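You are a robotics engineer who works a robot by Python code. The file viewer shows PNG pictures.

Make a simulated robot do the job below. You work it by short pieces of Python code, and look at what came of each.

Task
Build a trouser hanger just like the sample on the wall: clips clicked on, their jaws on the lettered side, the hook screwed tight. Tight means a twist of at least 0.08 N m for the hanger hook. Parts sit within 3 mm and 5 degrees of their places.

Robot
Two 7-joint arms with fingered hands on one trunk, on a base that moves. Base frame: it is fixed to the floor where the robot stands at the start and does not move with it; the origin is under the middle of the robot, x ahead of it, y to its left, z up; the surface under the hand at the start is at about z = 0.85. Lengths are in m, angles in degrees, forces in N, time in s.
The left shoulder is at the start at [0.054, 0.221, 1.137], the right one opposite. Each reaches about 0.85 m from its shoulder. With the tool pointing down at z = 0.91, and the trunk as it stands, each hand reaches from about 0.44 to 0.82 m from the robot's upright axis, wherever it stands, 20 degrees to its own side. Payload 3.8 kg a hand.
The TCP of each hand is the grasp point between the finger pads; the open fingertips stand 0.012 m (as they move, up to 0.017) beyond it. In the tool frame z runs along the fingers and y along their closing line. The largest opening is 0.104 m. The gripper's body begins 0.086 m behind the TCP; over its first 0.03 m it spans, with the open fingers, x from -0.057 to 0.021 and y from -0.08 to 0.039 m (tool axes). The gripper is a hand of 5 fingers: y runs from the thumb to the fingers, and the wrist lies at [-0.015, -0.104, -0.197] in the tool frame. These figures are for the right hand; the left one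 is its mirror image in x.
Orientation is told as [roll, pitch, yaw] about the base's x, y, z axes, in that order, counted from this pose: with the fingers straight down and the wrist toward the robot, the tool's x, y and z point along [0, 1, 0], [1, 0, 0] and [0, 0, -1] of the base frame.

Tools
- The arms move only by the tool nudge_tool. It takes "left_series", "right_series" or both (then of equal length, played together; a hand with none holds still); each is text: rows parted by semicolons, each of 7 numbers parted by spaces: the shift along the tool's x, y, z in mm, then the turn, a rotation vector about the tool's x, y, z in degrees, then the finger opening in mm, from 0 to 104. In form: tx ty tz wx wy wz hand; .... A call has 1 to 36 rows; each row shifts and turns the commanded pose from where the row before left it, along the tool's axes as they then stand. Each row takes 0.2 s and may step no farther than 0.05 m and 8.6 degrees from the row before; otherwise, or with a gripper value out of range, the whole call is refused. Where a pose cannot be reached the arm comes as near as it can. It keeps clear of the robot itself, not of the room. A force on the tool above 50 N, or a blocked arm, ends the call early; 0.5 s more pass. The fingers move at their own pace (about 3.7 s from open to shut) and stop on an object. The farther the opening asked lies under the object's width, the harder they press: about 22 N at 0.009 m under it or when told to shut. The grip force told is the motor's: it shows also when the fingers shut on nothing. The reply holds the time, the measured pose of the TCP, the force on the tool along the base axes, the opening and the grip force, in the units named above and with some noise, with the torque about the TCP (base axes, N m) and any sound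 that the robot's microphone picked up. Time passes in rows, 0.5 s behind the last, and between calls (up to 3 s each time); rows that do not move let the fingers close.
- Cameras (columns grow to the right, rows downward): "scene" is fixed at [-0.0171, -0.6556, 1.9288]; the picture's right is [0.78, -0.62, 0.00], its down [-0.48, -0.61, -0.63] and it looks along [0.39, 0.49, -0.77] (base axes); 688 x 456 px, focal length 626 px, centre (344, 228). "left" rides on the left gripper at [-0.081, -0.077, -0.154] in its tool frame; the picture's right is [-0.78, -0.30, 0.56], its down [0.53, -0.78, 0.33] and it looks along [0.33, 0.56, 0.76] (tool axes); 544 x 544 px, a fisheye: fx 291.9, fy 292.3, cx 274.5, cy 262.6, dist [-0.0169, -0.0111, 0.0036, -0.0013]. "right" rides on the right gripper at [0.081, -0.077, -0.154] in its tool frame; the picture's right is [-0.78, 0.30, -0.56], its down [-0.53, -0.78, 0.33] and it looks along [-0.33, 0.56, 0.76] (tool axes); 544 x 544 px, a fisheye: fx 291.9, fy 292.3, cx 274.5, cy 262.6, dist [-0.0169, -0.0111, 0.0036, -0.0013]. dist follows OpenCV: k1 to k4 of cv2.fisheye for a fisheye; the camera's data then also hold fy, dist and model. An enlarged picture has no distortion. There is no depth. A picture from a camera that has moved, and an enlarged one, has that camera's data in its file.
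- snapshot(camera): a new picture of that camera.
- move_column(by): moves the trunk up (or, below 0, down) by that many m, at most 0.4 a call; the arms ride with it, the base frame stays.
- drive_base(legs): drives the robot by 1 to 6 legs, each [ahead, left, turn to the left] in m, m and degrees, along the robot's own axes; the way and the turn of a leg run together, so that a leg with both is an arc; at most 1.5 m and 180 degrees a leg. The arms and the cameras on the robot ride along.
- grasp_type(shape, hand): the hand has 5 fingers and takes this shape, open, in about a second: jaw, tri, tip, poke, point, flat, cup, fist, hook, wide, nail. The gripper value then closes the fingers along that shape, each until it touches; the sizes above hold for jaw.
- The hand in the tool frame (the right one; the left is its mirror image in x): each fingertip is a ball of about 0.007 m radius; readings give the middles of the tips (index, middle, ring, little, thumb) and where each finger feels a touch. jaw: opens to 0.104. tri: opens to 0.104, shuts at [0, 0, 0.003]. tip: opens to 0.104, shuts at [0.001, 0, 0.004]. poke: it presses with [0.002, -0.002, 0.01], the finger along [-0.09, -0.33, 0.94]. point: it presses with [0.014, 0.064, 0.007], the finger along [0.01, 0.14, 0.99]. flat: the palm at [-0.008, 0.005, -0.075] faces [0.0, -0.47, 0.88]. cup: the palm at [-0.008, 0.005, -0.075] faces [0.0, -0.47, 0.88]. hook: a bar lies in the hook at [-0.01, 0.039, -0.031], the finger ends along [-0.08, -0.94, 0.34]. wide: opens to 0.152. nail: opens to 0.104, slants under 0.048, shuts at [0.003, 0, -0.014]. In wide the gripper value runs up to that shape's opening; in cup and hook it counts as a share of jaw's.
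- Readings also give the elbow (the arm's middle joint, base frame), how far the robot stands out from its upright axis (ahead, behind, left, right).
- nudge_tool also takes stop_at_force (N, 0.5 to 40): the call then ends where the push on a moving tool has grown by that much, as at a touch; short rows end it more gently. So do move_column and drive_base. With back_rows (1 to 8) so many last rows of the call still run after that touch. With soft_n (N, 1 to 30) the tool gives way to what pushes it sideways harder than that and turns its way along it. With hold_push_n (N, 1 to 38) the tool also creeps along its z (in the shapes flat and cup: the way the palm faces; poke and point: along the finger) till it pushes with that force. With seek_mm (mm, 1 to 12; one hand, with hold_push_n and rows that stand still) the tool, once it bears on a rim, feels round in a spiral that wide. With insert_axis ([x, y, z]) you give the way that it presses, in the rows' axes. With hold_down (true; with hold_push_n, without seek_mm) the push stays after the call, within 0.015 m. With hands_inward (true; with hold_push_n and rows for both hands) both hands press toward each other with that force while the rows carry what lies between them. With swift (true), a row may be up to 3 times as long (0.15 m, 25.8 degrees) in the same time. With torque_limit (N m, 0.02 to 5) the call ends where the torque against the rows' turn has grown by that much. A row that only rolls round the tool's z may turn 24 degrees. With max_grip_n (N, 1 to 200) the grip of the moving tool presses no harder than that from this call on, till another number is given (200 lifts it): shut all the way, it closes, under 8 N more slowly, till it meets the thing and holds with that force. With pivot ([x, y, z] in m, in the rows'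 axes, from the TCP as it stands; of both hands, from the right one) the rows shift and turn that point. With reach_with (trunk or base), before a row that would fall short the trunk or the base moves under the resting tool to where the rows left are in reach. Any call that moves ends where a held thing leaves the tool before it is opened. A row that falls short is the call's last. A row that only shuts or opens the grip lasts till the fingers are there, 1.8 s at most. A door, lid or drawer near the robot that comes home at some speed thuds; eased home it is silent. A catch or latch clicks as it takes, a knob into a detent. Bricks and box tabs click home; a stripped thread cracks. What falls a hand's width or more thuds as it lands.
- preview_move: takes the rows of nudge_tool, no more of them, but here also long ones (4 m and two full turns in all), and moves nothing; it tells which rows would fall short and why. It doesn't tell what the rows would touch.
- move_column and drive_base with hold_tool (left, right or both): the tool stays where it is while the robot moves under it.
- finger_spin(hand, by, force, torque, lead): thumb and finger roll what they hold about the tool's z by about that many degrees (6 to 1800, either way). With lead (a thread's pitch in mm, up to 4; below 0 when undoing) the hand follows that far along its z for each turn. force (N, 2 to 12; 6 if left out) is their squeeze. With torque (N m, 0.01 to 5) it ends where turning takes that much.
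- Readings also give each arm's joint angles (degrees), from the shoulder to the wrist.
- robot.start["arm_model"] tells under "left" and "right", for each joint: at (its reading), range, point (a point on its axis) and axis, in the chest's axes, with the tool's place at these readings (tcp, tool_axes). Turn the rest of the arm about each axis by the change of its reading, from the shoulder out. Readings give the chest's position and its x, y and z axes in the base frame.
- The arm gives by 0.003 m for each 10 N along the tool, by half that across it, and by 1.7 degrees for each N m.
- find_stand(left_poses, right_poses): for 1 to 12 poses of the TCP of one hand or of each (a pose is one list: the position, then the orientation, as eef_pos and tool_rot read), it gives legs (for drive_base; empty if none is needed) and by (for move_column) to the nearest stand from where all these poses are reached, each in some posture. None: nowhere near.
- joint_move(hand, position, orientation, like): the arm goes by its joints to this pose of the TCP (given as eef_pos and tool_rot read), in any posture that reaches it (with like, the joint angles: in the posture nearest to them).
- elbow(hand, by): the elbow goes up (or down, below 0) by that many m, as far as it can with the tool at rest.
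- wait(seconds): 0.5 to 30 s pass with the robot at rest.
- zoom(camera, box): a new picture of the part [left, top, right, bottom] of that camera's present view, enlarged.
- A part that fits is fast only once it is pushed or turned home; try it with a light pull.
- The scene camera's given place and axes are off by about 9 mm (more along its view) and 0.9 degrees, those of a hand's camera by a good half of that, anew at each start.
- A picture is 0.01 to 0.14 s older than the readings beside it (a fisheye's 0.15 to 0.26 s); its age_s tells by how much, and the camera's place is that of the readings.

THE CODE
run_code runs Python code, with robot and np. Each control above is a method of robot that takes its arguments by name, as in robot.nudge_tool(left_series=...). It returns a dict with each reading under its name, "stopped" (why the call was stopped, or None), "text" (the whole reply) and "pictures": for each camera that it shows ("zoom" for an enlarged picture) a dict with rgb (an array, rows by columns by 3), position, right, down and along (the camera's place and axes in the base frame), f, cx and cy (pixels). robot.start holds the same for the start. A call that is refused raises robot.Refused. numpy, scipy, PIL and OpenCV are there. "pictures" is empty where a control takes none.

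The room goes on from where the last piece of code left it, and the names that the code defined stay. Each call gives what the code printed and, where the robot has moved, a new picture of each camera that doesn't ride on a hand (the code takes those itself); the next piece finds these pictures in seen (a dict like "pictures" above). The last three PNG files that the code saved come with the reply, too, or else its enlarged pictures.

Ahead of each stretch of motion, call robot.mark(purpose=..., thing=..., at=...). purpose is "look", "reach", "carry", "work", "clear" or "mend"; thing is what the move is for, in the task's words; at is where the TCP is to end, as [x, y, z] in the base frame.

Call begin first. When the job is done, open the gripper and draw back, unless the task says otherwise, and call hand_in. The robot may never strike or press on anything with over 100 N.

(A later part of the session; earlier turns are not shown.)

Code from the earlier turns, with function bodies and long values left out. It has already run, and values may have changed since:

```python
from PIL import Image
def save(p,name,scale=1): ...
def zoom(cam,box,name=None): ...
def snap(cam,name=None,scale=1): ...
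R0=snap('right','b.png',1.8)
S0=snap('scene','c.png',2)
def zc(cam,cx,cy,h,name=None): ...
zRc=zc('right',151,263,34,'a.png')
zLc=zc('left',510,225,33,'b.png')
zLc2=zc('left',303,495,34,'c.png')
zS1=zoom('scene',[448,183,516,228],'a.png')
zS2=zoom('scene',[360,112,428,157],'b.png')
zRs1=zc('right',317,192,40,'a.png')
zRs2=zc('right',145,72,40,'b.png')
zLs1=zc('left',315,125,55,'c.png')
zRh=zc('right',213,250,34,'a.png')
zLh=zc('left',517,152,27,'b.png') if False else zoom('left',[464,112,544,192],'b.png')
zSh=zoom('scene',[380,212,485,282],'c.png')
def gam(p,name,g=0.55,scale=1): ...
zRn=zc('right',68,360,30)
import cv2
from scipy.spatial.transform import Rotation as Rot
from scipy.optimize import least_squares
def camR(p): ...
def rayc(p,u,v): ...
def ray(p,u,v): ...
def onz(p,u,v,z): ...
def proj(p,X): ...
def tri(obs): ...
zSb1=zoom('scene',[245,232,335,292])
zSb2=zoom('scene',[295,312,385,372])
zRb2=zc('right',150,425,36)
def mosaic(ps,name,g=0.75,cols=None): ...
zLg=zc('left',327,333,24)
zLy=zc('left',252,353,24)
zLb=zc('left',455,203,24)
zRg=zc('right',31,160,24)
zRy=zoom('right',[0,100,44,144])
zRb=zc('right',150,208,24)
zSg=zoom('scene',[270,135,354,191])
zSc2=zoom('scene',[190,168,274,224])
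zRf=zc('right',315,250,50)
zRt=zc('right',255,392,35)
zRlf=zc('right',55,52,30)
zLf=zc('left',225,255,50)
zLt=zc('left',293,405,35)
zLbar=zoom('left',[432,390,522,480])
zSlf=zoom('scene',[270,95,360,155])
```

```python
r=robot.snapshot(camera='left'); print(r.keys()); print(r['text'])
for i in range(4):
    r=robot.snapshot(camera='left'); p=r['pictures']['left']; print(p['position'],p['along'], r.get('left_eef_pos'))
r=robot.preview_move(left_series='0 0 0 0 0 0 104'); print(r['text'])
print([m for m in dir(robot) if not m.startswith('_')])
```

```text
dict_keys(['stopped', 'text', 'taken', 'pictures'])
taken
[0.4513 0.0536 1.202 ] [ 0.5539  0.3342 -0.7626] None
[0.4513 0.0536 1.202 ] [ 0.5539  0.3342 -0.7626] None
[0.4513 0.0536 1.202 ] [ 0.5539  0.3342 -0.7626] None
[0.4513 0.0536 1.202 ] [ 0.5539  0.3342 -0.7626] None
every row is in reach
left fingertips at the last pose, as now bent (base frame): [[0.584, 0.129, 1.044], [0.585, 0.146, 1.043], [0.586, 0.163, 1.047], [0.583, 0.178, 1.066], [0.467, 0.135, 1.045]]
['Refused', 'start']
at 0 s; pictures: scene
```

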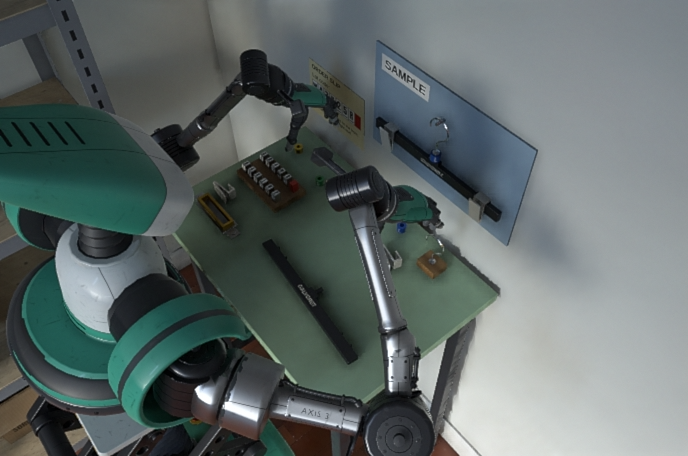

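```python
from PIL import ImageDraw
R0m=np.array([[0,1,0],[1,0,0],[0,0,-1.]]).T
def toolR(rpy): return Rot.from_euler('xyz',rpy,degrees=True).as_matrix()@R0m
def rpyOf(R): return Rot.from_matrix(R@R0m.T).as_euler('xyz',degrees=True)
st=robot.start
def tips(s,h): return np.array(s[h+'_eef_pos'])+np.array(s[h+'_fingertips'])@toolR(s[h+'_tool_rot']).T
for n,v in list(globals().items()):
    if isinstance(v,dict) and 'rgb' in v and 'cam' not in v:
        v['cam']='scene' if v['position'][2]>1.8 else ('left' if v['position'][1]>0 else 'right')
PTS={
'collar':[(zRh,240,306),(zLh,287,342),(zSh,342,319)],
'bA':[(zRh,92,319),(zLh,261,411),(zSh,243,305)],
'bB':[(zRh,177,179),(zLh,174,362),(zSh,333,244)],
'bC':[(zRh,369,302),(zLh,310,280),(zSh,441,343)],
'bD':[(zRh,297,444),(zLh,416,325),(zSh,351,403)],
'bAb':[(zRh,64,351),(zLh,245,440),(zSh,238,342)],
'bDb':[(zRh,263,471),(zSh,344,439)],
'cc':[(zRc,437,273),(zLc,384,188),(zSh,145,305)],
'green':[(zLg,252,264),(zRg,305,279),(zSg,407,354)],
'yellow':[(zLy,257,267),(zRy,175,441),(zSg,235,94)],
'blue':[(zLb,246,270),(zRb,292.5,266),(zSh,143.5,85)],
'sTL':[(zLs1,214,308),(zRs2,258,249),(zS2,196,159)],
'sTR':[(zLs1,331,204),(zRs2,345,322),(zS2,283,224)],
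'sBL':[(zLs1,311,459),(zRs2,271,413),(zS2,224,339)],
'sBR':[(zLs1,408,383),(zRs2,342,468),(zS2,309,405)],
'rTL':[(zRs1,233,226),(zS1,211,159)],
'rTR':[(zRs1,339,316),(zS1,317,241)],
'rBL':[(zRs1,65,347),(zS1,208,331)],
'rBR':[(zRs1,161,422),(zS1,309,411)],
'red1':[(zLf,376,46),(zRy,410,375)],
'red2':[(zLf,492,129),(zRy,419,427)],
'tabL':[(zRy,183,380),(zSlf,272,236)],
'tabR':[(zLh,513,81),(zRf,72,402)],
'barL1':[(zLbar,83,110),(zSb1,205,50)],
'barL2':[(zLbar,109,160),(zSb1,133,85)],
'barR1':[(zRb2,443,249),(zSb2,482,339)],
'barR2':[(zRb2,392,343),(zSb2,406,383)],
'c2a':[(zLc2,268,149),(zSc2,1058-688,169)],
'c2b':[(zLc2,297,233),(zSc2,1006-688,205)],
}
CAMS=['scene','left','right']
COR={c:np.zeros(6) for c in CAMS}
def cpose(p,cor=None):
    c=(cor or COR)[p['cam']]; R=camR(p)
    U,_,Vt=np.linalg.svd(R); R=U@Vt
    return np.array(p['position'])+R@c[:3], R@Rot.from_rotvec(c[3:]).as_matrix()
tr,tl=tips(st,'right'),tips(st,'left')
KN=[(zRf,138,252,tr[0]),(zRf,220,315,tr[1]),(zRf,318,360,tr[2]),(zRf,482,385,tr[3]),
    (zLf,447,243,tl[0]),(zLf,362,310,tl[1]),(zLf,258,352,tl[2]),(zLf,92,385,tl[3]),(zSlf,507,230,tl[0]),(zSlf,148,410,tl[4])]
for p,u,v,X in KN: print(p['cam'],proj(p,X)[0]-[u,v], p['f'])
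names=list(PTS)
X0=np.array([tri(PTS[n])[0] for n in names])
OB=[(i,p,rayc(p,u,v)) for i,n in enumerate(names) for p,u,v in PTS[n]]
def res(x,useK=True):
    cor={c:x[6*i:6*i+6] for i,c in enumerate(CAMS)}; X=x[18:].reshape(-1,3); out=[]
    cp={}
    for i,p,d in OB:
        k=(p['cam'],tuple(p['position']))
        if k not in cp: cp[k]=cpose(p,cor)
        o,R=cp[k]; out+=list(np.cross(R@d,X[i]-o)/0.0004)
    if useK:
      for p,u,v,Xk in KN:
        o,R=cpose(p,cor); out+=list(np.cross(R@rayc(p,u,v),Xk-o)/0.002)
    for c in CAMS:
        s=1 if c=='scene' else .55
        out+=list(cor[c][:3]/(0.006*s))+list(cor[c][3:]/np.radians(0.55*s))
    g=lambda n:X[names.index(n)]
    for a,b in [('green','blue'),('yellow','blue'),('bA','bC'),('bB','bD'),('tabL','tabR'),('bAb','tabR'),('bDb','bAb'),('barL1','barR1'),('barL2','barR2'),('sTL','rTL'),('sBR','rBR'),('c2a','cc'),('c2b','cc')]:
        out.append((g(a)[2]-g(b)[2])/0.0005)
    return np.array(out)
for useK in (False,True):
    sol=least_squares(res,np.r_[np.zeros(18),X0.ravel()],args=(useK,),x_scale=0.003)
    print(useK,sol.cost,len(sol.fun))
    for i,c in enumerate(CAMS): print(c,sol.x[6*i:6*i+3]*1000,np.degrees(sol.x[6*i+3:6*i+6]))
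    XS=dict(zip(names,sol.x[18:].reshape(-1,3)))
    if useK:
        for n in names: print(n,XS[n])
    else: print(XS['collar'],XS['bAb'])
```

```text
right [-8.8709  6.3423] 1511.8
right [-8.4235  5.8909] 1511.8
right [-9.0355 13.6381] 1511.8
right [-12.169   13.5169] 1511.8
left [26.9264  9.9487] 1500.4
left [26.4465 -5.7867] 1500.4
left [30.5875 -5.6119] 1500.4
left [36.6805 -7.6326] 1500.4
scene [-19.2622  37.3525] 4760.8
scene [-19.7671  28.1348] 4760.8
False 18.856733024983182 247
scene [1.1935 2.7037 1.4642] [-0.1229 -0.2787  0.468 ]
left [ 2.8313 -1.7642  3.1581] [ 0.0439 -0.4128  0.0715]
right [-0.3306 -0.9774 -5.4085] [ 0.2896 -0.3034  0.2856]
[ 0.5952 -0.171   0.879 ] [ 0.5755 -0.1467  0.8579]
True 21.015856348476714 277
scene [0.4407 4.4111 1.1485] [-0.1883 -0.3027  0.5138]
left [ 5.3454 -0.2405  2.8345] [-0.025  -0.3327  0.1133]
right [-0.9526  1.9054 -5.0963] [ 0.2108 -0.3272  0.2653]
collar [ 0.5924 -0.1723  0.8772]
bA [ 0.5729 -0.148   0.8753]
bB [ 0.6119 -0.148   0.8753]
bC [ 0.6119 -0.1972  0.8749]
bD [ 0.5728 -0.1969  0.8755]
bAb [ 0.5726 -0.1481  0.8562]
bDb [ 0.5727 -0.197   0.8562]
cc [ 0.5456 -0.1309  0.8811]
green [0.5583 0.1652 0.8716]
yellow [0.5838 0.2822 0.8717]
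blue [ 0.6115 -0.0583  0.8717]
sTL [0.6268 0.0439 1.073 ]
sTR [0.6274 0.0183 1.0729]
sBL [0.637  0.0438 1.0178]
sBR [0.6372 0.0181 1.0179]
rTL [ 0.627  -0.2042  1.0731]
rTR [ 0.6269 -0.2299  1.0735]
rBL [ 0.6373 -0.2044  1.0178]
rBR [ 0.6374 -0.23    1.018 ]
red1 [0.6636 0.1463 1.0101]
red2 [0.6637 0.1461 0.972 ]
tabL [0.6498 0.3453 0.856 ]
tabR [ 0.65   -0.3045  0.856 ]
barL1 [0.3744 0.0946 0.8647]
barL2 [0.3505 0.0959 0.8663]
barR1 [ 0.3391 -0.2393  0.8651]
barR2 [ 0.3168 -0.2369  0.8664]
c2a [0.3851 0.2536 0.8813]
c2b [0.3672 0.252  0.8809]
at 0 s; pictures: none, as the robot has not moved
```

```python
def res2(x):
    X=x[18:].reshape(-1,3); g=lambda n:X[names.index(n)]
    return np.r_[res(x,True),(g('tabR')[2]-0.85)/0.001]
sol=least_squares(res2,sol.x,x_scale=0.003); print(sol.cost)
for i,c in enumerate(CAMS): COR[c]=sol.x[6*i:6*i+6].copy(); print(c,COR[c][:3]*1000,np.degrees(COR[c][3:]))
XS=dict(zip(names,sol.x[18:].reshape(-1,3)))
for n in names: print(n,XS[n])
def ray(p,u,v):
    o,R=cpose(p); return o,R@rayc(p,u,v)
_proj=proj
def proj(p,X):
    o,R=cpose(p); q=dict(p); q['position']=o; q['right'],q['down'],q['along']=R.T; return _proj(q,X)
def zoom(cam,box,name=None):
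    r=robot.zoom(camera=cam,box=box); p=r['pictures']['zoom']; p['cam']=cam
    if name: save(p,name)
    return p
def snap(cam,name=None,scale=1):
    r=robot.snapshot(camera=cam); p=r['pictures'][cam]; p['cam']=cam
    if name: save(p,name,scale)
    return p
def ortho(p,O,ex,ey,w,h,s=10,g=0.7,grid=10):
    # plane picture: O at the centre, ex to the right, ey up; w,h in mm, s px per mm
    a=(np.arange(int(w*s))-w*s/2)/s/1000; b=-(np.arange(int(h*s))-h*s/2)/s/1000
    A,B=np.meshgrid(a,b); X=np.array(O)+A[...,None]*np.array(ex)+B[...,None]*np.array(ey)
    uv=proj(p,X.reshape(-1,3)).reshape(*A.shape,2).astype(np.float32)
    im=cv2.remap((255*(p['rgb']/255.)**g).astype(np.uint8),uv[...,0],uv[...,1],cv2.INTER_CUBIC)
    if grid:
        ov=im.copy()
        for k in np.arange(-200,201,grid):
            x=int(w*s/2+k*s); y=int(h*s/2-k*s)
            cv2.line(ov,(x,0),(x,im.shape[0]),(255,255,0),1); cv2.line(ov,(0,y),(im.shape[1],y),(255,255,0),1)
        im=cv2.addWeighted(ov,0.35,im,0.65,0)
        for k in np.arange(-200,201,grid):
            x=int(w*s/2+k*s); y=int(h*s/2-k*s)
            cv2.putText(im,str(k),(x+2,12),0,0.4,(255,255,0)); cv2.putText(im,str(k),(2,y-2),0,0.4,(255,255,0))
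    return im
def out(ims,name):
    H=max(i.shape[0] for i in ims)
    Image.fromarray(np.hstack([np.pad(i,((0,H-i.shape[0]),(0,0),(0,0))) for i in ims])).save(name)
EX=np.array([1.,0,0]);EY=np.array([0,1.,0]);EZ=np.array([0,0,1.])
zt=XS['cc'][2]
out([ortho(zRc,[0.53,-0.11,zt],-EY,EX,80,60),ortho(zLc2,[0.37,0.28,zt],-EY,EX,80,60)],'a.png')
zb=XS['barR2'][2]
out([ortho(zRb2,[0.33,-0.21,zb],-EY,EX,80,60,g=.5),ortho(zRn,[0.36,-0.07,zb],-EY,EX,80,60,g=.5)],'b.png')
c=XS['collar']
out([ortho(zRh,c+[0,0,.04],-EY,EZ,80,100,7),ortho(zSh,c+[0,0,.04],-EY,EZ,80,100,7),ortho(zLh,c+[0,0,.04],-EY,EZ,80,100,7)],'c.png')
```

```text
22.949274795678768
scene [ 1.4369  5.8607 -6.97  ] [-0.1933 -0.3043  0.5172]
left [ 5.0147 -0.1066  5.3215] [-0.0369 -0.3514  0.1222]
right [-1.1154  1.8612 -3.7527] [ 0.1918 -0.3391  0.2606]
collar [ 0.5951 -0.1732  0.8723]
bA [ 0.5754 -0.1486  0.8704]
bB [ 0.6148 -0.1486  0.8704]
bC [ 0.6148 -0.1983  0.8699]
bD [ 0.5753 -0.198   0.8706]
bAb [ 0.5752 -0.1487  0.8509]
bDb [ 0.5753 -0.1981  0.851 ]
cc [ 0.5479 -0.1313  0.8763]
green [0.5607 0.1677 0.8667]
yellow [0.5865 0.2858 0.8668]
blue [ 0.6144 -0.0581  0.8667]
sTL [0.6298 0.045  1.07  ]
sTR [0.6304 0.0193 1.07  ]
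sBL [0.6401 0.045  1.0143]
sBR [0.6404 0.0191 1.0144]
rTL [ 0.63   -0.2053  1.0702]
rTR [ 0.63   -0.2313  1.0705]
rBL [ 0.6405 -0.2056  1.0143]
rBR [ 0.6405 -0.2314  1.0145]
red1 [0.667  0.1485 1.0065]
red2 [0.6671 0.1483 0.9681]
tabL [0.6532 0.3498 0.8506]
tabR [ 0.6535 -0.3068  0.8506]
barL1 [0.375  0.0963 0.8598]
barL2 [0.3509 0.0977 0.8614]
barR1 [ 0.3393 -0.2408  0.8601]
barR2 [ 0.3168 -0.2384  0.8614]
c2a [0.3858 0.2569 0.8765]
c2b [0.3677 0.2553 0.8761]
at 0 s; pictures: a.png, b.png, c.png
```

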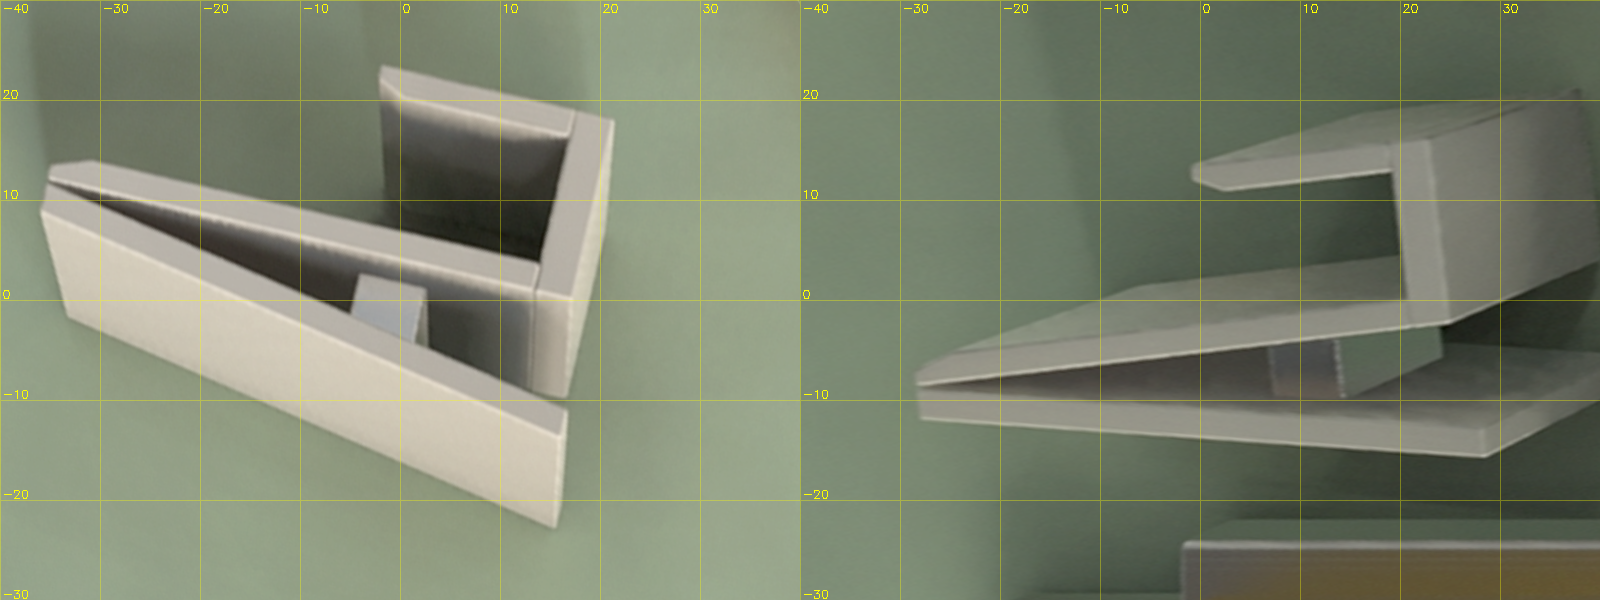

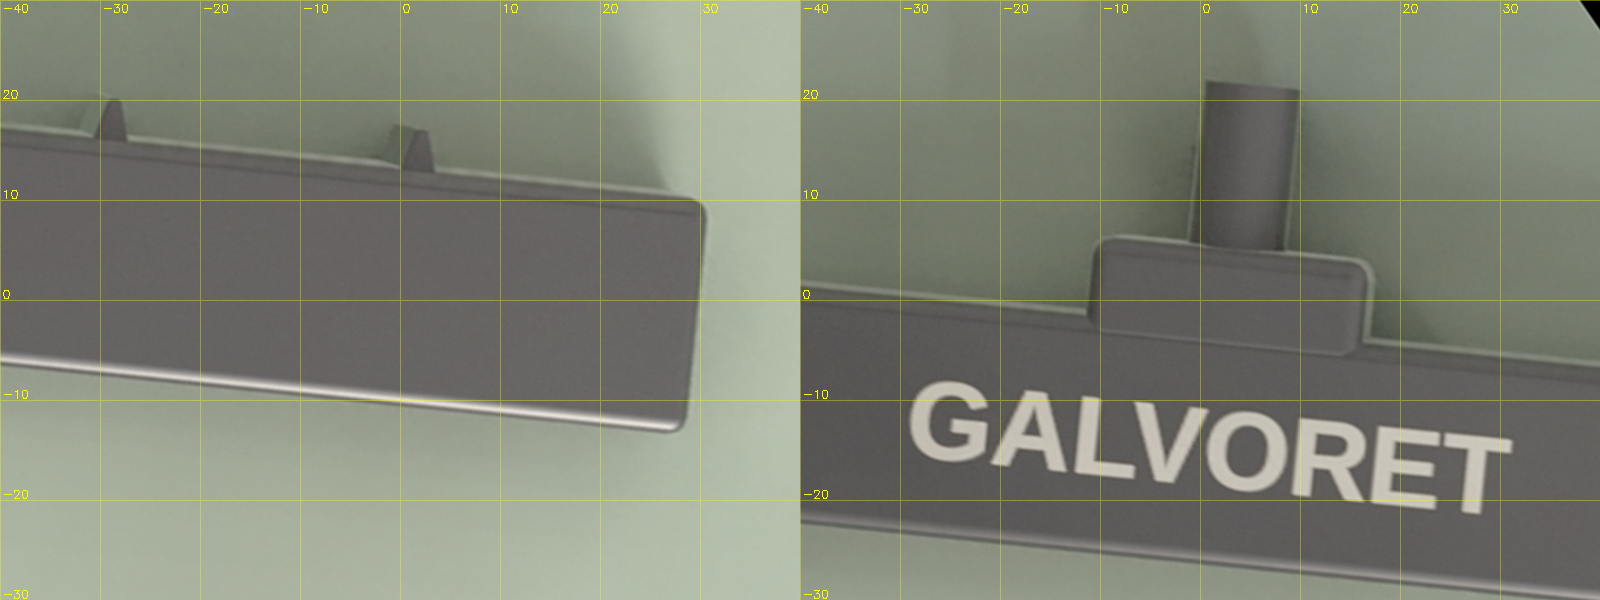

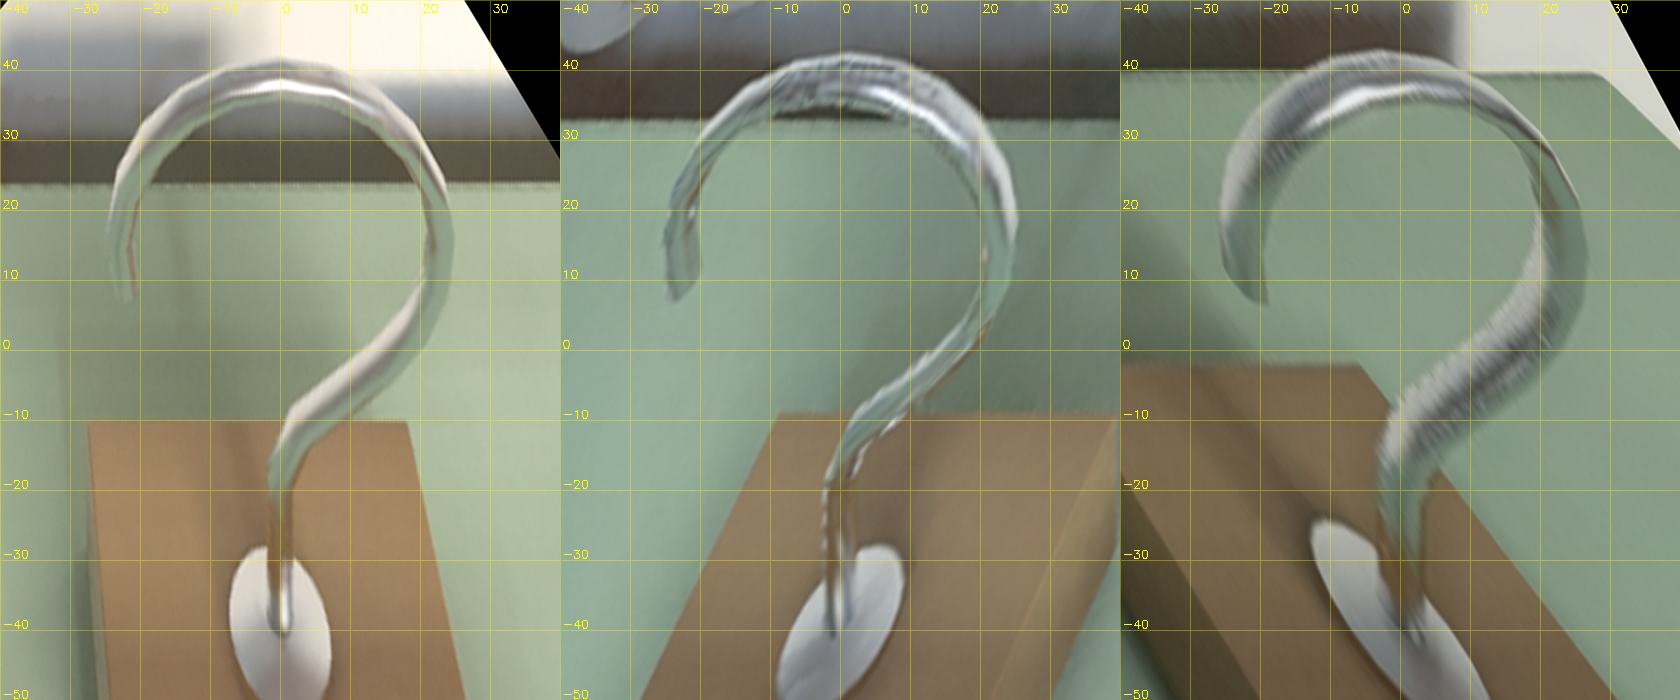

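```python
zRcor=zoom('right',[150,470,224,544]); zRfl=zoom('right',[0,400,140,540]); zRfl2=zoom('right',[170,364,350,544])
mosaic([zRcor,zRfl,zRfl2],'a.png',0.6)
zSfl=zoom('scene',[150,280,414,456]); zSfl2=zoom('scene',[330,270,560,456])
mosaic([zSfl,zSfl2],'b.png',0.5)
zLho=zoom('left',[270,404,410,544]); zLho2=zoom('left',[285,474,355,544]); mosaic([zLho,zLho2],'c.png',0.6)
print(onz(R0,343/1.8,920/1.8,0.8505), onz(R0,180/1.8,868/1.8,0.8505), onz(S0,348/2,470/2,0.8505), onz(S0,590/2,765/2,0.8505))
```

```text
[ 0.2229 -0.3068  0.8505] [ 0.2204 -0.1712  0.8505] [0.2163 0.248  0.8505] [ 0.2182 -0.2037  0.8505]
at 0 s; pictures: a.png, b.png, c.png
```

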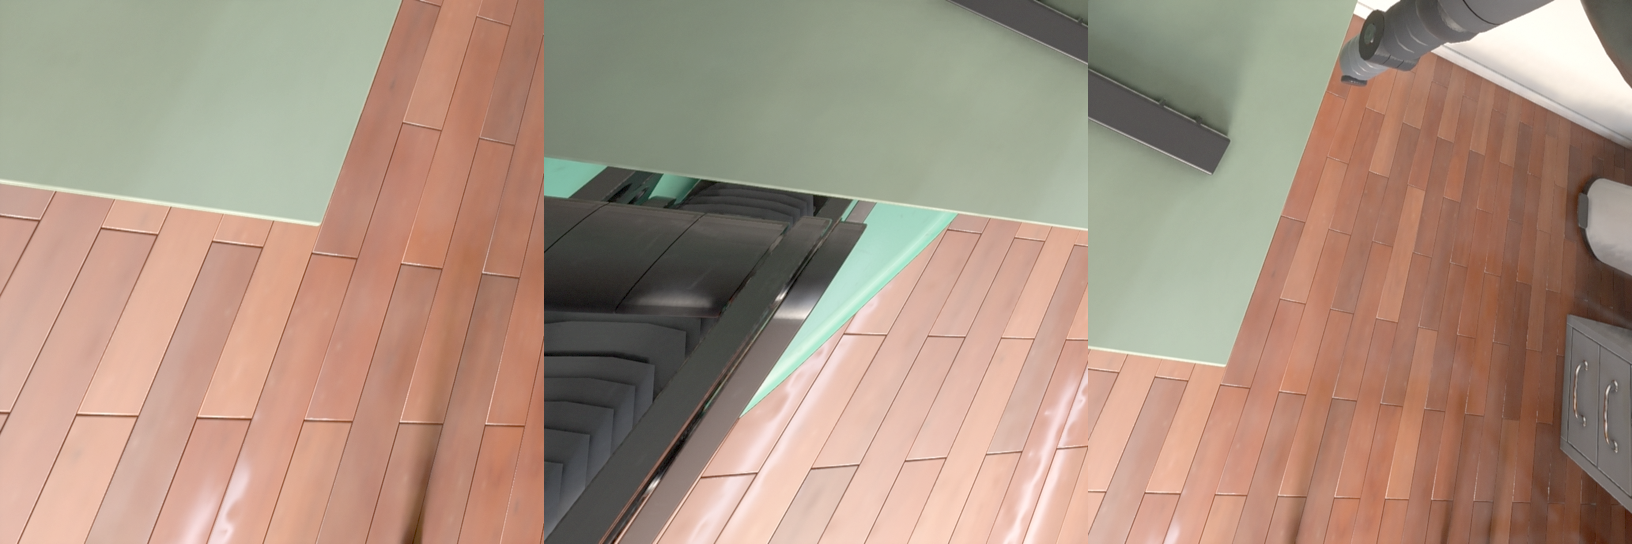

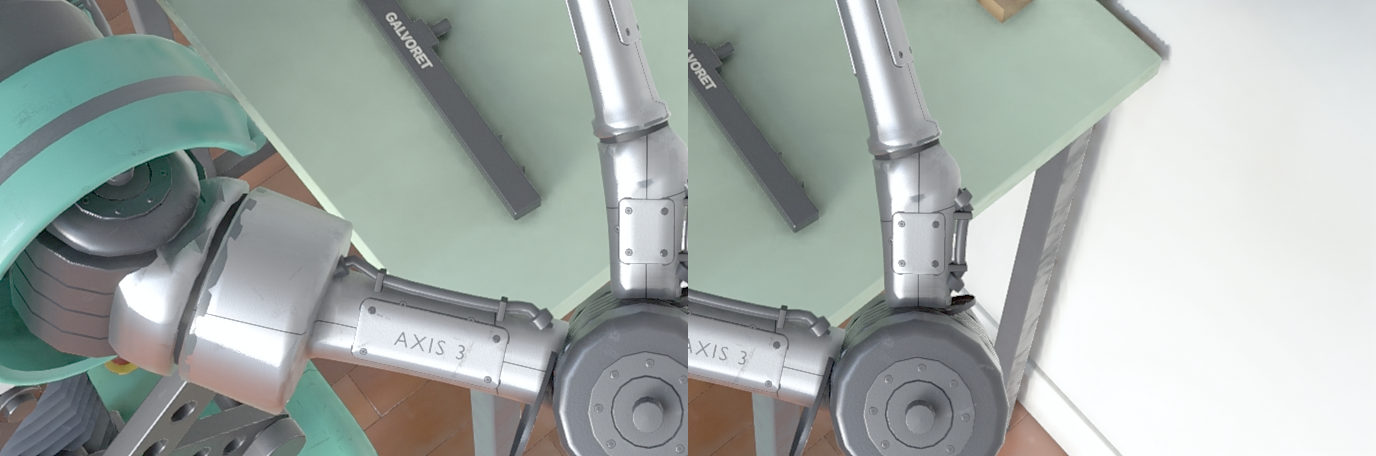

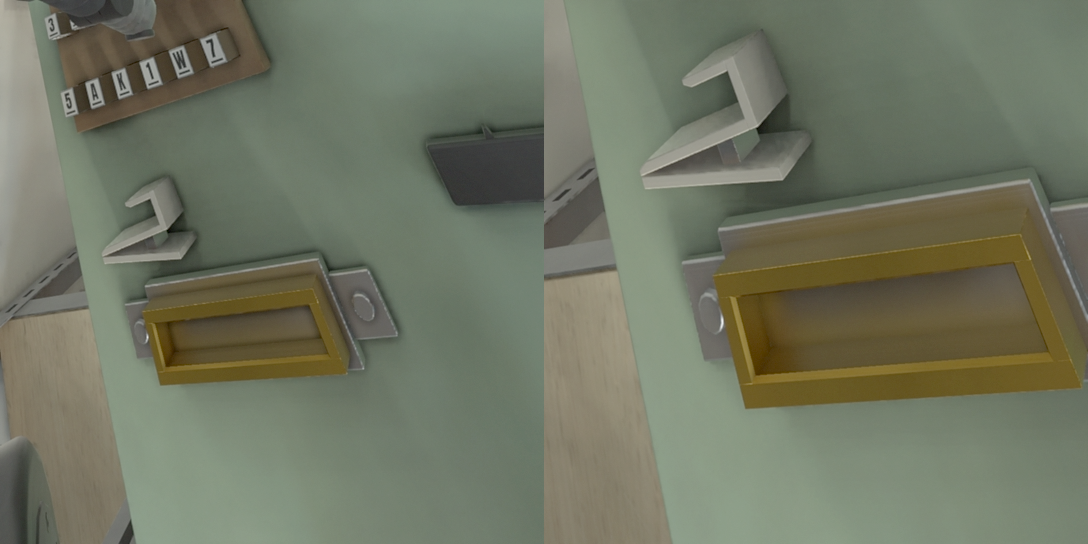

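```python
print('holder',tri([(zLho2,715-544,274),(zSc2,838-688,198)]),tri([(zLho2,746-544,408),(zSc2,749-688,246)]))
print('corner',onz(zRcor,320,226,0.8505),onz(zRcor,0,184,0.8505),onz(zRcor,402,0,0.8505),onz(zRfl,0,158,0.8505))
AM=st['arm_model']
def rod(a,t):
    K=np.array([[0,-a[2],a[1]],[a[2],0,-a[0]],[-a[1],a[0],0]]); return np.eye(3)+np.sin(t)*K+(1-np.cos(t))*K@K
MD={h:dict(at=np.array(AM[h]['at']),rg=np.array(AM[h]['range']),pt=np.array(AM[h]['point']),ax=np.array(AM[h]['axis'])/np.linalg.norm(AM[h]['axis'],axis=1)[:,None],tcp=np.array(AM[h]['tcp']),R=np.array(AM[h]['tool_axes']).T) for h in AM}
def fk(h,q,ch):
    m=MD[h]; R=ch[1].copy(); t=ch[0].copy(); P=[];A=[]
    for i in range(7):
        P.append(R@m['pt'][i]+t); A.append(R@m['ax'][i])
        Ri=rod(m['ax'][i],np.radians(q[i]-m['at'][i])); t=t+R@(m['pt'][i]-Ri@m['pt'][i]); R=R@Ri
    return R@m['tcp']+t,R@m['R'],np.array(P),np.array(A)
def chest_of(s): return np.array(s['chest position']),np.array(s['chest axes']).T
ch0=chest_of(st)
for h in MD: print(fk(h,st[h+'_joint angles'],ch0)[0],st[h+'_eef_pos']); print(fk(h,np.zeros(7),(np.zeros(3),np.eye(3))))
def chest(x,y,hd,dz=0,pitch=8.75):
    Rz=Rot.from_euler('z',hd,degrees=True).as_matrix()
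    return np.array([x,y,0])+Rz@np.array([0.0145,0,1.1425+dz]),Rz@Rot.from_euler('y',pitch,degrees=True).as_matrix()
def ik(h,p,R,ch,q0,it=60,mg=1):
    q=np.array(q0,float); rg=MD[h]['rg']
    for k in range(it):
        t,Rt,P,A=fk(h,q,ch); e=np.r_[p-t,0.2*Rot.from_matrix(R@Rt.T).as_rotvec()]
        if np.linalg.norm(e)<2e-4: break
        J=np.vstack([np.cross(A,t-P).T,0.2*A.T])
        for _ in range(3):
            dq=np.degrees(J.T@np.linalg.solve(J@J.T+1e-4*np.eye(6),e))
            bad=((q<=rg[:,0]+mg)&(dq<0))|((q>=rg[:,1]-mg)&(dq>0))
            if not bad.any(): break
            J[:,bad]=0
        dq*=min(1,20/max(np.abs(dq).max(),1e-9)); q=np.clip(q+dq,rg[:,0]+mg,rg[:,1]-mg)
    return q,np.linalg.norm(e),P
```

```text
holder (array([0.334 , 0.2908, 0.8715]), [np.float64(0.3), np.float64(0.3)]) (array([0.3054, 0.2913, 0.8715]), [np.float64(0.0), np.float64(0.0)])
corner [ 0.2214 -0.3074  0.8505] [ 0.2209 -0.174   0.8505] [ 0.302  -0.3077  0.8505] [0.2206 0.0259 0.8505]
[0.5272 0.1344 1.0473] [0.5259, 0.1353, 1.0463]
(array([ 0.0046,  0.2061, -0.8401]), array([[-0.0001,  0.7987, -0.6017],
       [ 1.    , -0.    , -0.    ],
       [-0.0001, -0.6017, -0.7987]]), array([[ 0.0397,  0.1521,  0.0002],
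       [ 0.0397,  0.2211,  0.0002],
       [ 0.0397,  0.2211, -0.0874],
       [ 0.0693,  0.2212, -0.2918],
       [ 0.0397,  0.2211, -0.3968],
       [ 0.0398,  0.2211, -0.6197],
       [ 0.0398,  0.2211, -0.6748]]), array([[ 0.    , -1.    ,  0.    ],
       [ 1.    ,  0.    ,  0.0002],
       [-0.0002,  0.    ,  1.    ],
       [ 0.    , -1.    ,  0.    ],
       [-0.0002,  0.0001,  1.    ],
       [-0.    , -1.    ,  0.0001],
       [-0.0001,  0.0001,  1.    ]]))
[ 0.4555 -0.2014  1.1007] [0.4557, -0.2007, 1.0992]
(array([ 0.0046, -0.2062, -0.8402]), array([[-0.0001,  0.7988, -0.6016],
       [ 1.    , -0.0001, -0.0002],
       [-0.0002, -0.6016, -0.7988]]), array([[ 0.0397, -0.152 ,  0.0002],
       [ 0.0397, -0.2211,  0.0002],
       [ 0.0397, -0.2211, -0.0874],
       [ 0.0693, -0.2211, -0.2918],
       [ 0.0398, -0.2212, -0.3968],
       [ 0.0399, -0.2212, -0.6198],
       [ 0.0399, -0.2211, -0.6748]]), array([[ 0.    , -1.    ,  0.    ],
       [-1.    ,  0.    , -0.0003],
       [ 0.0003, -0.    , -1.    ],
       [-0.    , -1.    ,  0.    ],
       [ 0.0002, -0.0001, -1.    ],
       [ 0.    , -1.    ,  0.0001],
       [ 0.0003, -0.0001, -1.    ]]))
at 0 s; pictures: none, as the robot has not moved
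```

```python
ZT=0.8505; CORNER=np.array([0.221,-0.3075,ZT])
def Rz(a): return Rot.from_euler('z',a,degrees=True).as_matrix()
def rv(ax,a): return Rot.from_rotvec(np.array(ax,float)/np.linalg.norm(ax)*np.radians(a)).as_matrix()
def frame(y,z): y=np.array(y,float);z=np.array(z,float); return np.array([np.cross(y,z),y,z]).T
def barframe(th,a=70,b=95):
    t=np.radians(th); r=np.array([np.sin(t),-np.cos(t),0]); f=np.array([-np.cos(t),-np.sin(t),0])
    c=CORNER+np.array([0,(a+b)/1000*np.cos(t),0])+r*a/1000
    return c,r,f
def keyposes(th,phi=35):
    c,r,f=barframe(th); ph=np.radians(phi); K={}
    K['R1']=('right',np.array([0.331,-0.209,0.862]),toolR([0,0,-5.9]))
    K['R2']=('right',c+0.1385*r+0.011*EZ,frame(EZ,-f))
    K['L2']=('left',c-0.135*r+0.014*EZ+0.005*f,frame(-f,r))
    K['L2u']=('left',c-0.135*r+0.07*EZ+0.005*f,frame(-f,r))
    K['R3']=('right',np.array([0.536,-0.116,0.869]),toolR([phi,0,-13]))
    K['R4']=('right',c+0.12*r+0.014*EZ+0.005*f,frame(-f,np.cos(ph)*r-np.sin(ph)*EZ))
    K['R4u']=('right',c+0.12*r+0.06*EZ+0.005*f,frame(-f,np.cos(ph)*r-np.sin(ph)*EZ))
    K['R5']=('right',np.array([0.6144,-0.058,0.865]),toolR([0,0,25]))
    K['R6']=('right',c+0.065*EZ,toolR([0,0,50]))
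    K['R7']=('right',np.array([0.595,-0.173,0.95]),toolR([0,0,0]))
    for y in (140,95,50,5,-40): K['S%d'%y]=('right',c+0.13*EZ,toolR([0,0,y]))
    return K
# fast analytic feasibility over the swivel angle
def wrist(h,p,R): return p+R@np.array([-0.015 if h=='right' else 0.015,-0.1046,-0.1972])
def swivels(h,p,R,ch,n=36):
    sg=-1 if h=='right' else 1
    S=np.array([0.0397,sg*0.2211,0]); W=ch[1].T@(wrist(h,p,R)-ch[0]); a=ch[1].T@(R@np.array([0,0.6016,0.7988]))
    d=np.linalg.norm(W-S); l1,l2=0.2935,0.3293
    if d>0.615 or d<0.2535: return None,d
    e=(W-S)/d; x=(l1**2-l2**2+d*d)/(2*d); rr=np.sqrt(l1**2-x*x)
    dn=-EZ+e*e[2]; dn/=np.linalg.norm(dn); o=np.cross(e,dn)*sg
    best=None
    for sw in np.radians(np.arange(-10,131,5)):
        E=S+x*e+rr*(np.cos(sw)*dn+np.sin(sw)*o)
        if sg*E[1]<0.2 and E[0]<0.22: continue
        if E[0]<-0.2: continue
        fa=(W-E)/l2; bend=np.degrees(np.arccos(fa@a))
        if sw<=np.radians(100) and (best is None or bend<best[0]): best=(bend,np.degrees(sw))
    return best,d
def score(K,ch,show=False):
    s=1e9
    for k,(h,p,R) in K.items():
        b,d=swivels(h,p,R,ch)
        W=ch[1].T@(wrist(h,p,R)-ch[0])
        if show: print(k,None if b is None else np.round(b),round(d,3),W)
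        m=min((0.615-d)*1000,(d-0.2535)*1000,(np.hypot(W[0],max(abs(W[1])-0.1,0))-0.2)*1000)
        if b is not None: m=min(m,(113-b[0])*2)
        elif m>0: m=-1
        s=min(s,m)
        if s<-5 and not show: return s
    return s
import itertools,time
t0=time.time(); RES=[]
for th in (25,35,45):
    K=keyposes(th)
    for x,y,hd,dz in itertools.product(np.arange(-0.24,0.01,0.04),np.arange(-0.45,0.01,0.05),(-10,0,10,20,30,40),(0,0.06,0.12,0.18)):
        s=score(K,chest(x,y,hd,dz))
        if s>-5: RES.append((round(s,1),th,round(x,2),round(y,2),hd,dz))
RES.sort(reverse=True); print(len(RES),time.time()-t0); print(np.array(RES[:25]))
if RES:
    _,th,x,y,hd,dz=RES[0]; score(keyposes(th),chest(x,y,hd,dz),True)
```

```text
code16:38: RuntimeWarning: invalid value encountered in arccos
  fa=(W-E)/l2; bend=np.degrees(np.arccos(fa@a))
2 6.15333104133606
[[-0.3  35.   -0.24 -0.   30.    0.  ]
 [-4.2  45.    0.   -0.4  40.    0.18]]
R1 [ 52. 100.] 0.322 [ 0.2914 -0.4173 -0.0394]
R2 [85. 45.] 0.556 [ 0.1788 -0.6196 -0.3626]
L2 [40. 40.] 0.47 [ 0.2092 -0.1281 -0.2643]
L2u [45. 45.] 0.438 [ 0.2006 -0.1281 -0.2089]
R3 [ 22. 100.] 0.505 [ 0.4508 -0.5088 -0.0526]
R4 [46. 70.] 0.295 [ 0.2136 -0.4262 -0.1215]
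R4u [ 46. 100.] 0.275 [ 0.2066 -0.4262 -0.0761]
R5 None 0.615 [ 0.5963 -0.4833  0.0105]
R6 [ 42. 100.] 0.328 [ 0.2136 -0.4994  0.0027]
R7 [ 51. 100.] 0.574 [ 0.5172 -0.528   0.0844]
S140 [100. 100.] 0.452 [ 0.3451 -0.5426  0.0887]
S95 [ 75. 100.] 0.407 [ 0.2655 -0.5506  0.0765]
S50 [ 49. 100.] 0.33 [ 0.2037 -0.4994  0.067 ]
S5 [ 50. 100.] 0.26 [ 0.1958 -0.4189  0.0658]
S-40 [ 86. 100.] 0.258 [ 0.2465 -0.3563  0.0736]
at 0 s; pictures: none, as the robot has not moved
```

```python
import warnings; warnings.filterwarnings('ignore')
def score2(th,ch,show=False):
    K=KP[th]; c,r,f=barframe(th)
    K0={k:v for k,v in K.items() if k[0]!='S' and k not in('R5','R6')}
    s=score(K0,ch,show)
    if s<0 and not show: return s
    s=min(s,max(score({'R5_%d'%y:('right',np.array([0.6144,-0.058,0.865]),toolR([30,0,y]))},ch,show) for y in (-40,-25,-10)))
    s=min(s,max(score({'R6_%d'%y:('right',c+0.065*EZ,toolR([30,0,y]))},ch,show) for y in (0,25,50)))
    ys=np.arange(-90,181,30); ss=[score({'S%d'%y:('right',c+0.13*EZ,toolR([0,0,y]))},ch,show) for y in ys]
    return min(s,max(min(ss[i:i+7]) for i in range(len(ys)-6)))
KP={th:keyposes(th) for th in (25,35,45)}
RES=[]
for th in KP:
    for x,y,hd,dz in itertools.product(np.arange(-0.28,0.01,0.03),np.arange(-0.45,0.01,0.05),(-20,-10,0,10,20,30),(-0.06,0,0.06,0.12,0.18)):
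        s=score2(th,chest(x,y,hd,dz))
        if s>0: RES.append((round(s,1),th,round(x,2),round(y,2),hd,dz))
RES.sort(reverse=True); print(len(RES)); print(np.array(RES[:15])); print(np.array([r for r in RES if r[4]==0][:12]))
score2(30 if 30 in KP else 35,chest(-0.13,-0.1,0,0.12),True)
```

```text
79
[[13.1  45.   -0.13 -0.35 30.    0.  ]
 [13.   45.   -0.25 -0.15 30.   -0.06]
 [12.7  25.   -0.16 -0.25 20.   -0.06]
 [11.   45.   -0.04 -0.4  30.    0.12]
 [11.   35.   -0.04 -0.4  30.    0.12]
 [11.   35.   -0.13 -0.35 30.    0.  ]
 [ 9.6  45.   -0.07 -0.4  30.    0.06]
 [ 8.3  45.   -0.25 -0.1  30.    0.  ]
 [ 8.1  25.   -0.13 -0.35 30.    0.  ]
 [ 7.9  35.   -0.07 -0.4  30.    0.06]
 [ 7.8  35.   -0.04 -0.35 20.    0.12]
 [ 7.4  25.   -0.16 -0.3  30.   -0.06]
 [ 7.1  35.   -0.25 -0.   30.    0.  ]
 [ 6.6  35.   -0.07 -0.35 20.    0.06]
 [ 6.6  25.   -0.07 -0.35 20.    0.06]]
[]
R1 [ 65. 100.] 0.376 [ 0.3679 -0.1132 -0.1491]
R2 [90. 45.] 0.584 [ 0.3765 -0.3685 -0.4536]
L2 [ 39. -10.] 0.435 [ 0.158   0.0796 -0.3935]
L2u [ 35. -10.] 0.383 [ 0.1495  0.0796 -0.3382]
R3 [ 21. 100.] 0.547 [ 0.5519 -0.1147 -0.1585]
R4 [35. -5.] 0.356 [ 0.3063 -0.1656 -0.2287]
R4u [42. -5.] 0.323 [ 0.2993 -0.1656 -0.1832]
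R7 [ 47. 100.] 0.592 [ 0.6164 -0.088  -0.0218]
R5_-40 None 0.634 [ 0.6069  0.0238 -0.1436]
R5_-25 None 0.629 [ 0.6167 -0.0149 -0.1421]
R5_-10 None 0.636 [ 0.6361 -0.0497 -0.1391]
R6_0 [ 28. 100.] 0.294 [ 0.2968 -0.2413 -0.1402]
R6_25 [ 18. 100.] 0.344 [ 0.3531 -0.275  -0.1315]
R6_50 [ 38. 100.] 0.402 [ 0.4183 -0.2815 -0.1215]
S-90 [115. 100.] 0.385 [ 0.3703 -0.0251 -0.0288]
S-60 [109. 100.] 0.333 [ 0.3206 -0.0466 -0.0364]
S-30 [ 95. 100.] 0.284 [ 0.2882 -0.0904 -0.0414]
S0 [ 72. 100.] 0.257 [ 0.2818 -0.1447 -0.0424]
S30 [ 46. 100.] 0.268 [ 0.303  -0.195  -0.0392]
S60 [ 36. 100.] 0.308 [ 0.3463 -0.2278 -0.0325]
S90 [ 49. 100.] 0.361 [ 0.4    -0.2343 -0.0242]
S120 [ 68. 100.] 0.41 [ 0.4497 -0.2128 -0.0166]
S150 [ 86. 100.] 0.446 [ 0.4821 -0.169  -0.0116]
S180 [100. 100.] 0.461 [ 0.4885 -0.1147 -0.0106]
at 0 s; pictures: none, as the robot has not moved
```

```python
for z in (0.2,0.3,0.4): print(z,onz(zSfl,375,440,z),onz(zSfl,312,362,z))
for z in (0.4,0.5,0.6,0.7): print('leg',z,onz(zSfl,475,420,z),onz(zSfl,497,420,z),onz(zSfl,520,420,z))
print('rear leg',onz(zSfl2,1035-688,172,0.72),onz(zSfl2,1075-688,145,0.75))
zb1=zoom('scene',[0,290,250,456]); zb2=zoom('scene',[130,200,310,320]); mosaic([zb1,zb2],'a.png',0.5)
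zb3=zoom('left',[120,380,284,544]); zb4=zoom('right',[340,400,484,544]); mosaic([zb3,zb4],'b.png',0.55)
K=keyposes(30)
P6=lambda k:[float(v) for v in np.r_[K[k][1],rpyOf(K[k][2])]]
for ks in (['R1','R2'],['R1','R2','R3','R4','R4u'],['R1','R2','R3','R4','R4u','R7'],['R2','R3','R4','R4u','R5','R6','R7'],['R7','S140','S95','S50','S5','S-40']):
    r=robot.find_stand(left_poses=[P6('L2'),P6('L2u')],right_poses=[P6(k) for k in ks]); print(ks,r['text'])
print(robot.find_stand(left_poses=[[0.37,0.266,0.872,0,0,6]],right_poses=[P6('R1')])['text'])
print(robot.find_stand(right_poses=[[0.85,-0.1,0.87,0,0,0]])['text'])
```

```text
0.2 [ 0.2429 -0.0869  0.2   ] [0.2395 0.0265 0.2   ]
0.3 [ 0.2276 -0.1202  0.3   ] [ 0.2244 -0.0133  0.3   ]
0.4 [ 0.2123 -0.1535  0.4   ] [ 0.2093 -0.0532  0.4   ]
leg 0.4 [ 0.2975 -0.198   0.4   ] [ 0.3137 -0.2112  0.4   ] [ 0.3307 -0.2249  0.4   ]
leg 0.5 [ 0.2766 -0.2284  0.5   ] [ 0.2918 -0.2407  0.5   ] [ 0.3077 -0.2536  0.5   ]
leg 0.6 [ 0.2558 -0.2588  0.6   ] [ 0.2699 -0.2703  0.6   ] [ 0.2847 -0.2822  0.6   ]
leg 0.7 [ 0.2349 -0.2892  0.7   ] [ 0.248  -0.2998  0.7   ] [ 0.2617 -0.3109  0.7   ]
rear leg [ 0.56   -0.2753  0.72  ] [ 0.5914 -0.2879  0.75  ]
['R1', 'R2'] legs: [[-0.15, -0.15, 0.0]]
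by: 0.0
['R1', 'R2', 'R3', 'R4', 'R4u'] legs: [[-0.15, -0.15, 0.0]]
by: 0.0
['R1', 'R2', 'R3', 'R4', 'R4u', 'R7'] legs: [[-0.075, -0.225, 0.0], [0.0, 0.0, 30.0]]
by: 0.1
['R2', 'R3', 'R4', 'R4u', 'R5', 'R6', 'R7'] legs: [[-0.15, -0.075, 0.0], [0.0, 0.0, 30.0]]
by: 0.1
['R7', 'S140', 'S95', 'S50', 'S5', 'S-40'] legs: [[-0.075, -0.3, 0.0], [0.0, 0.0, 15.0]]
by: 0.0
legs: []
by: 0.1
legs: [[0.075, 0.0, 0.0], [0.0, 0.0, 60.0]]
by: 0.0
at 0 s; pictures: scene, a.png, b.png
```

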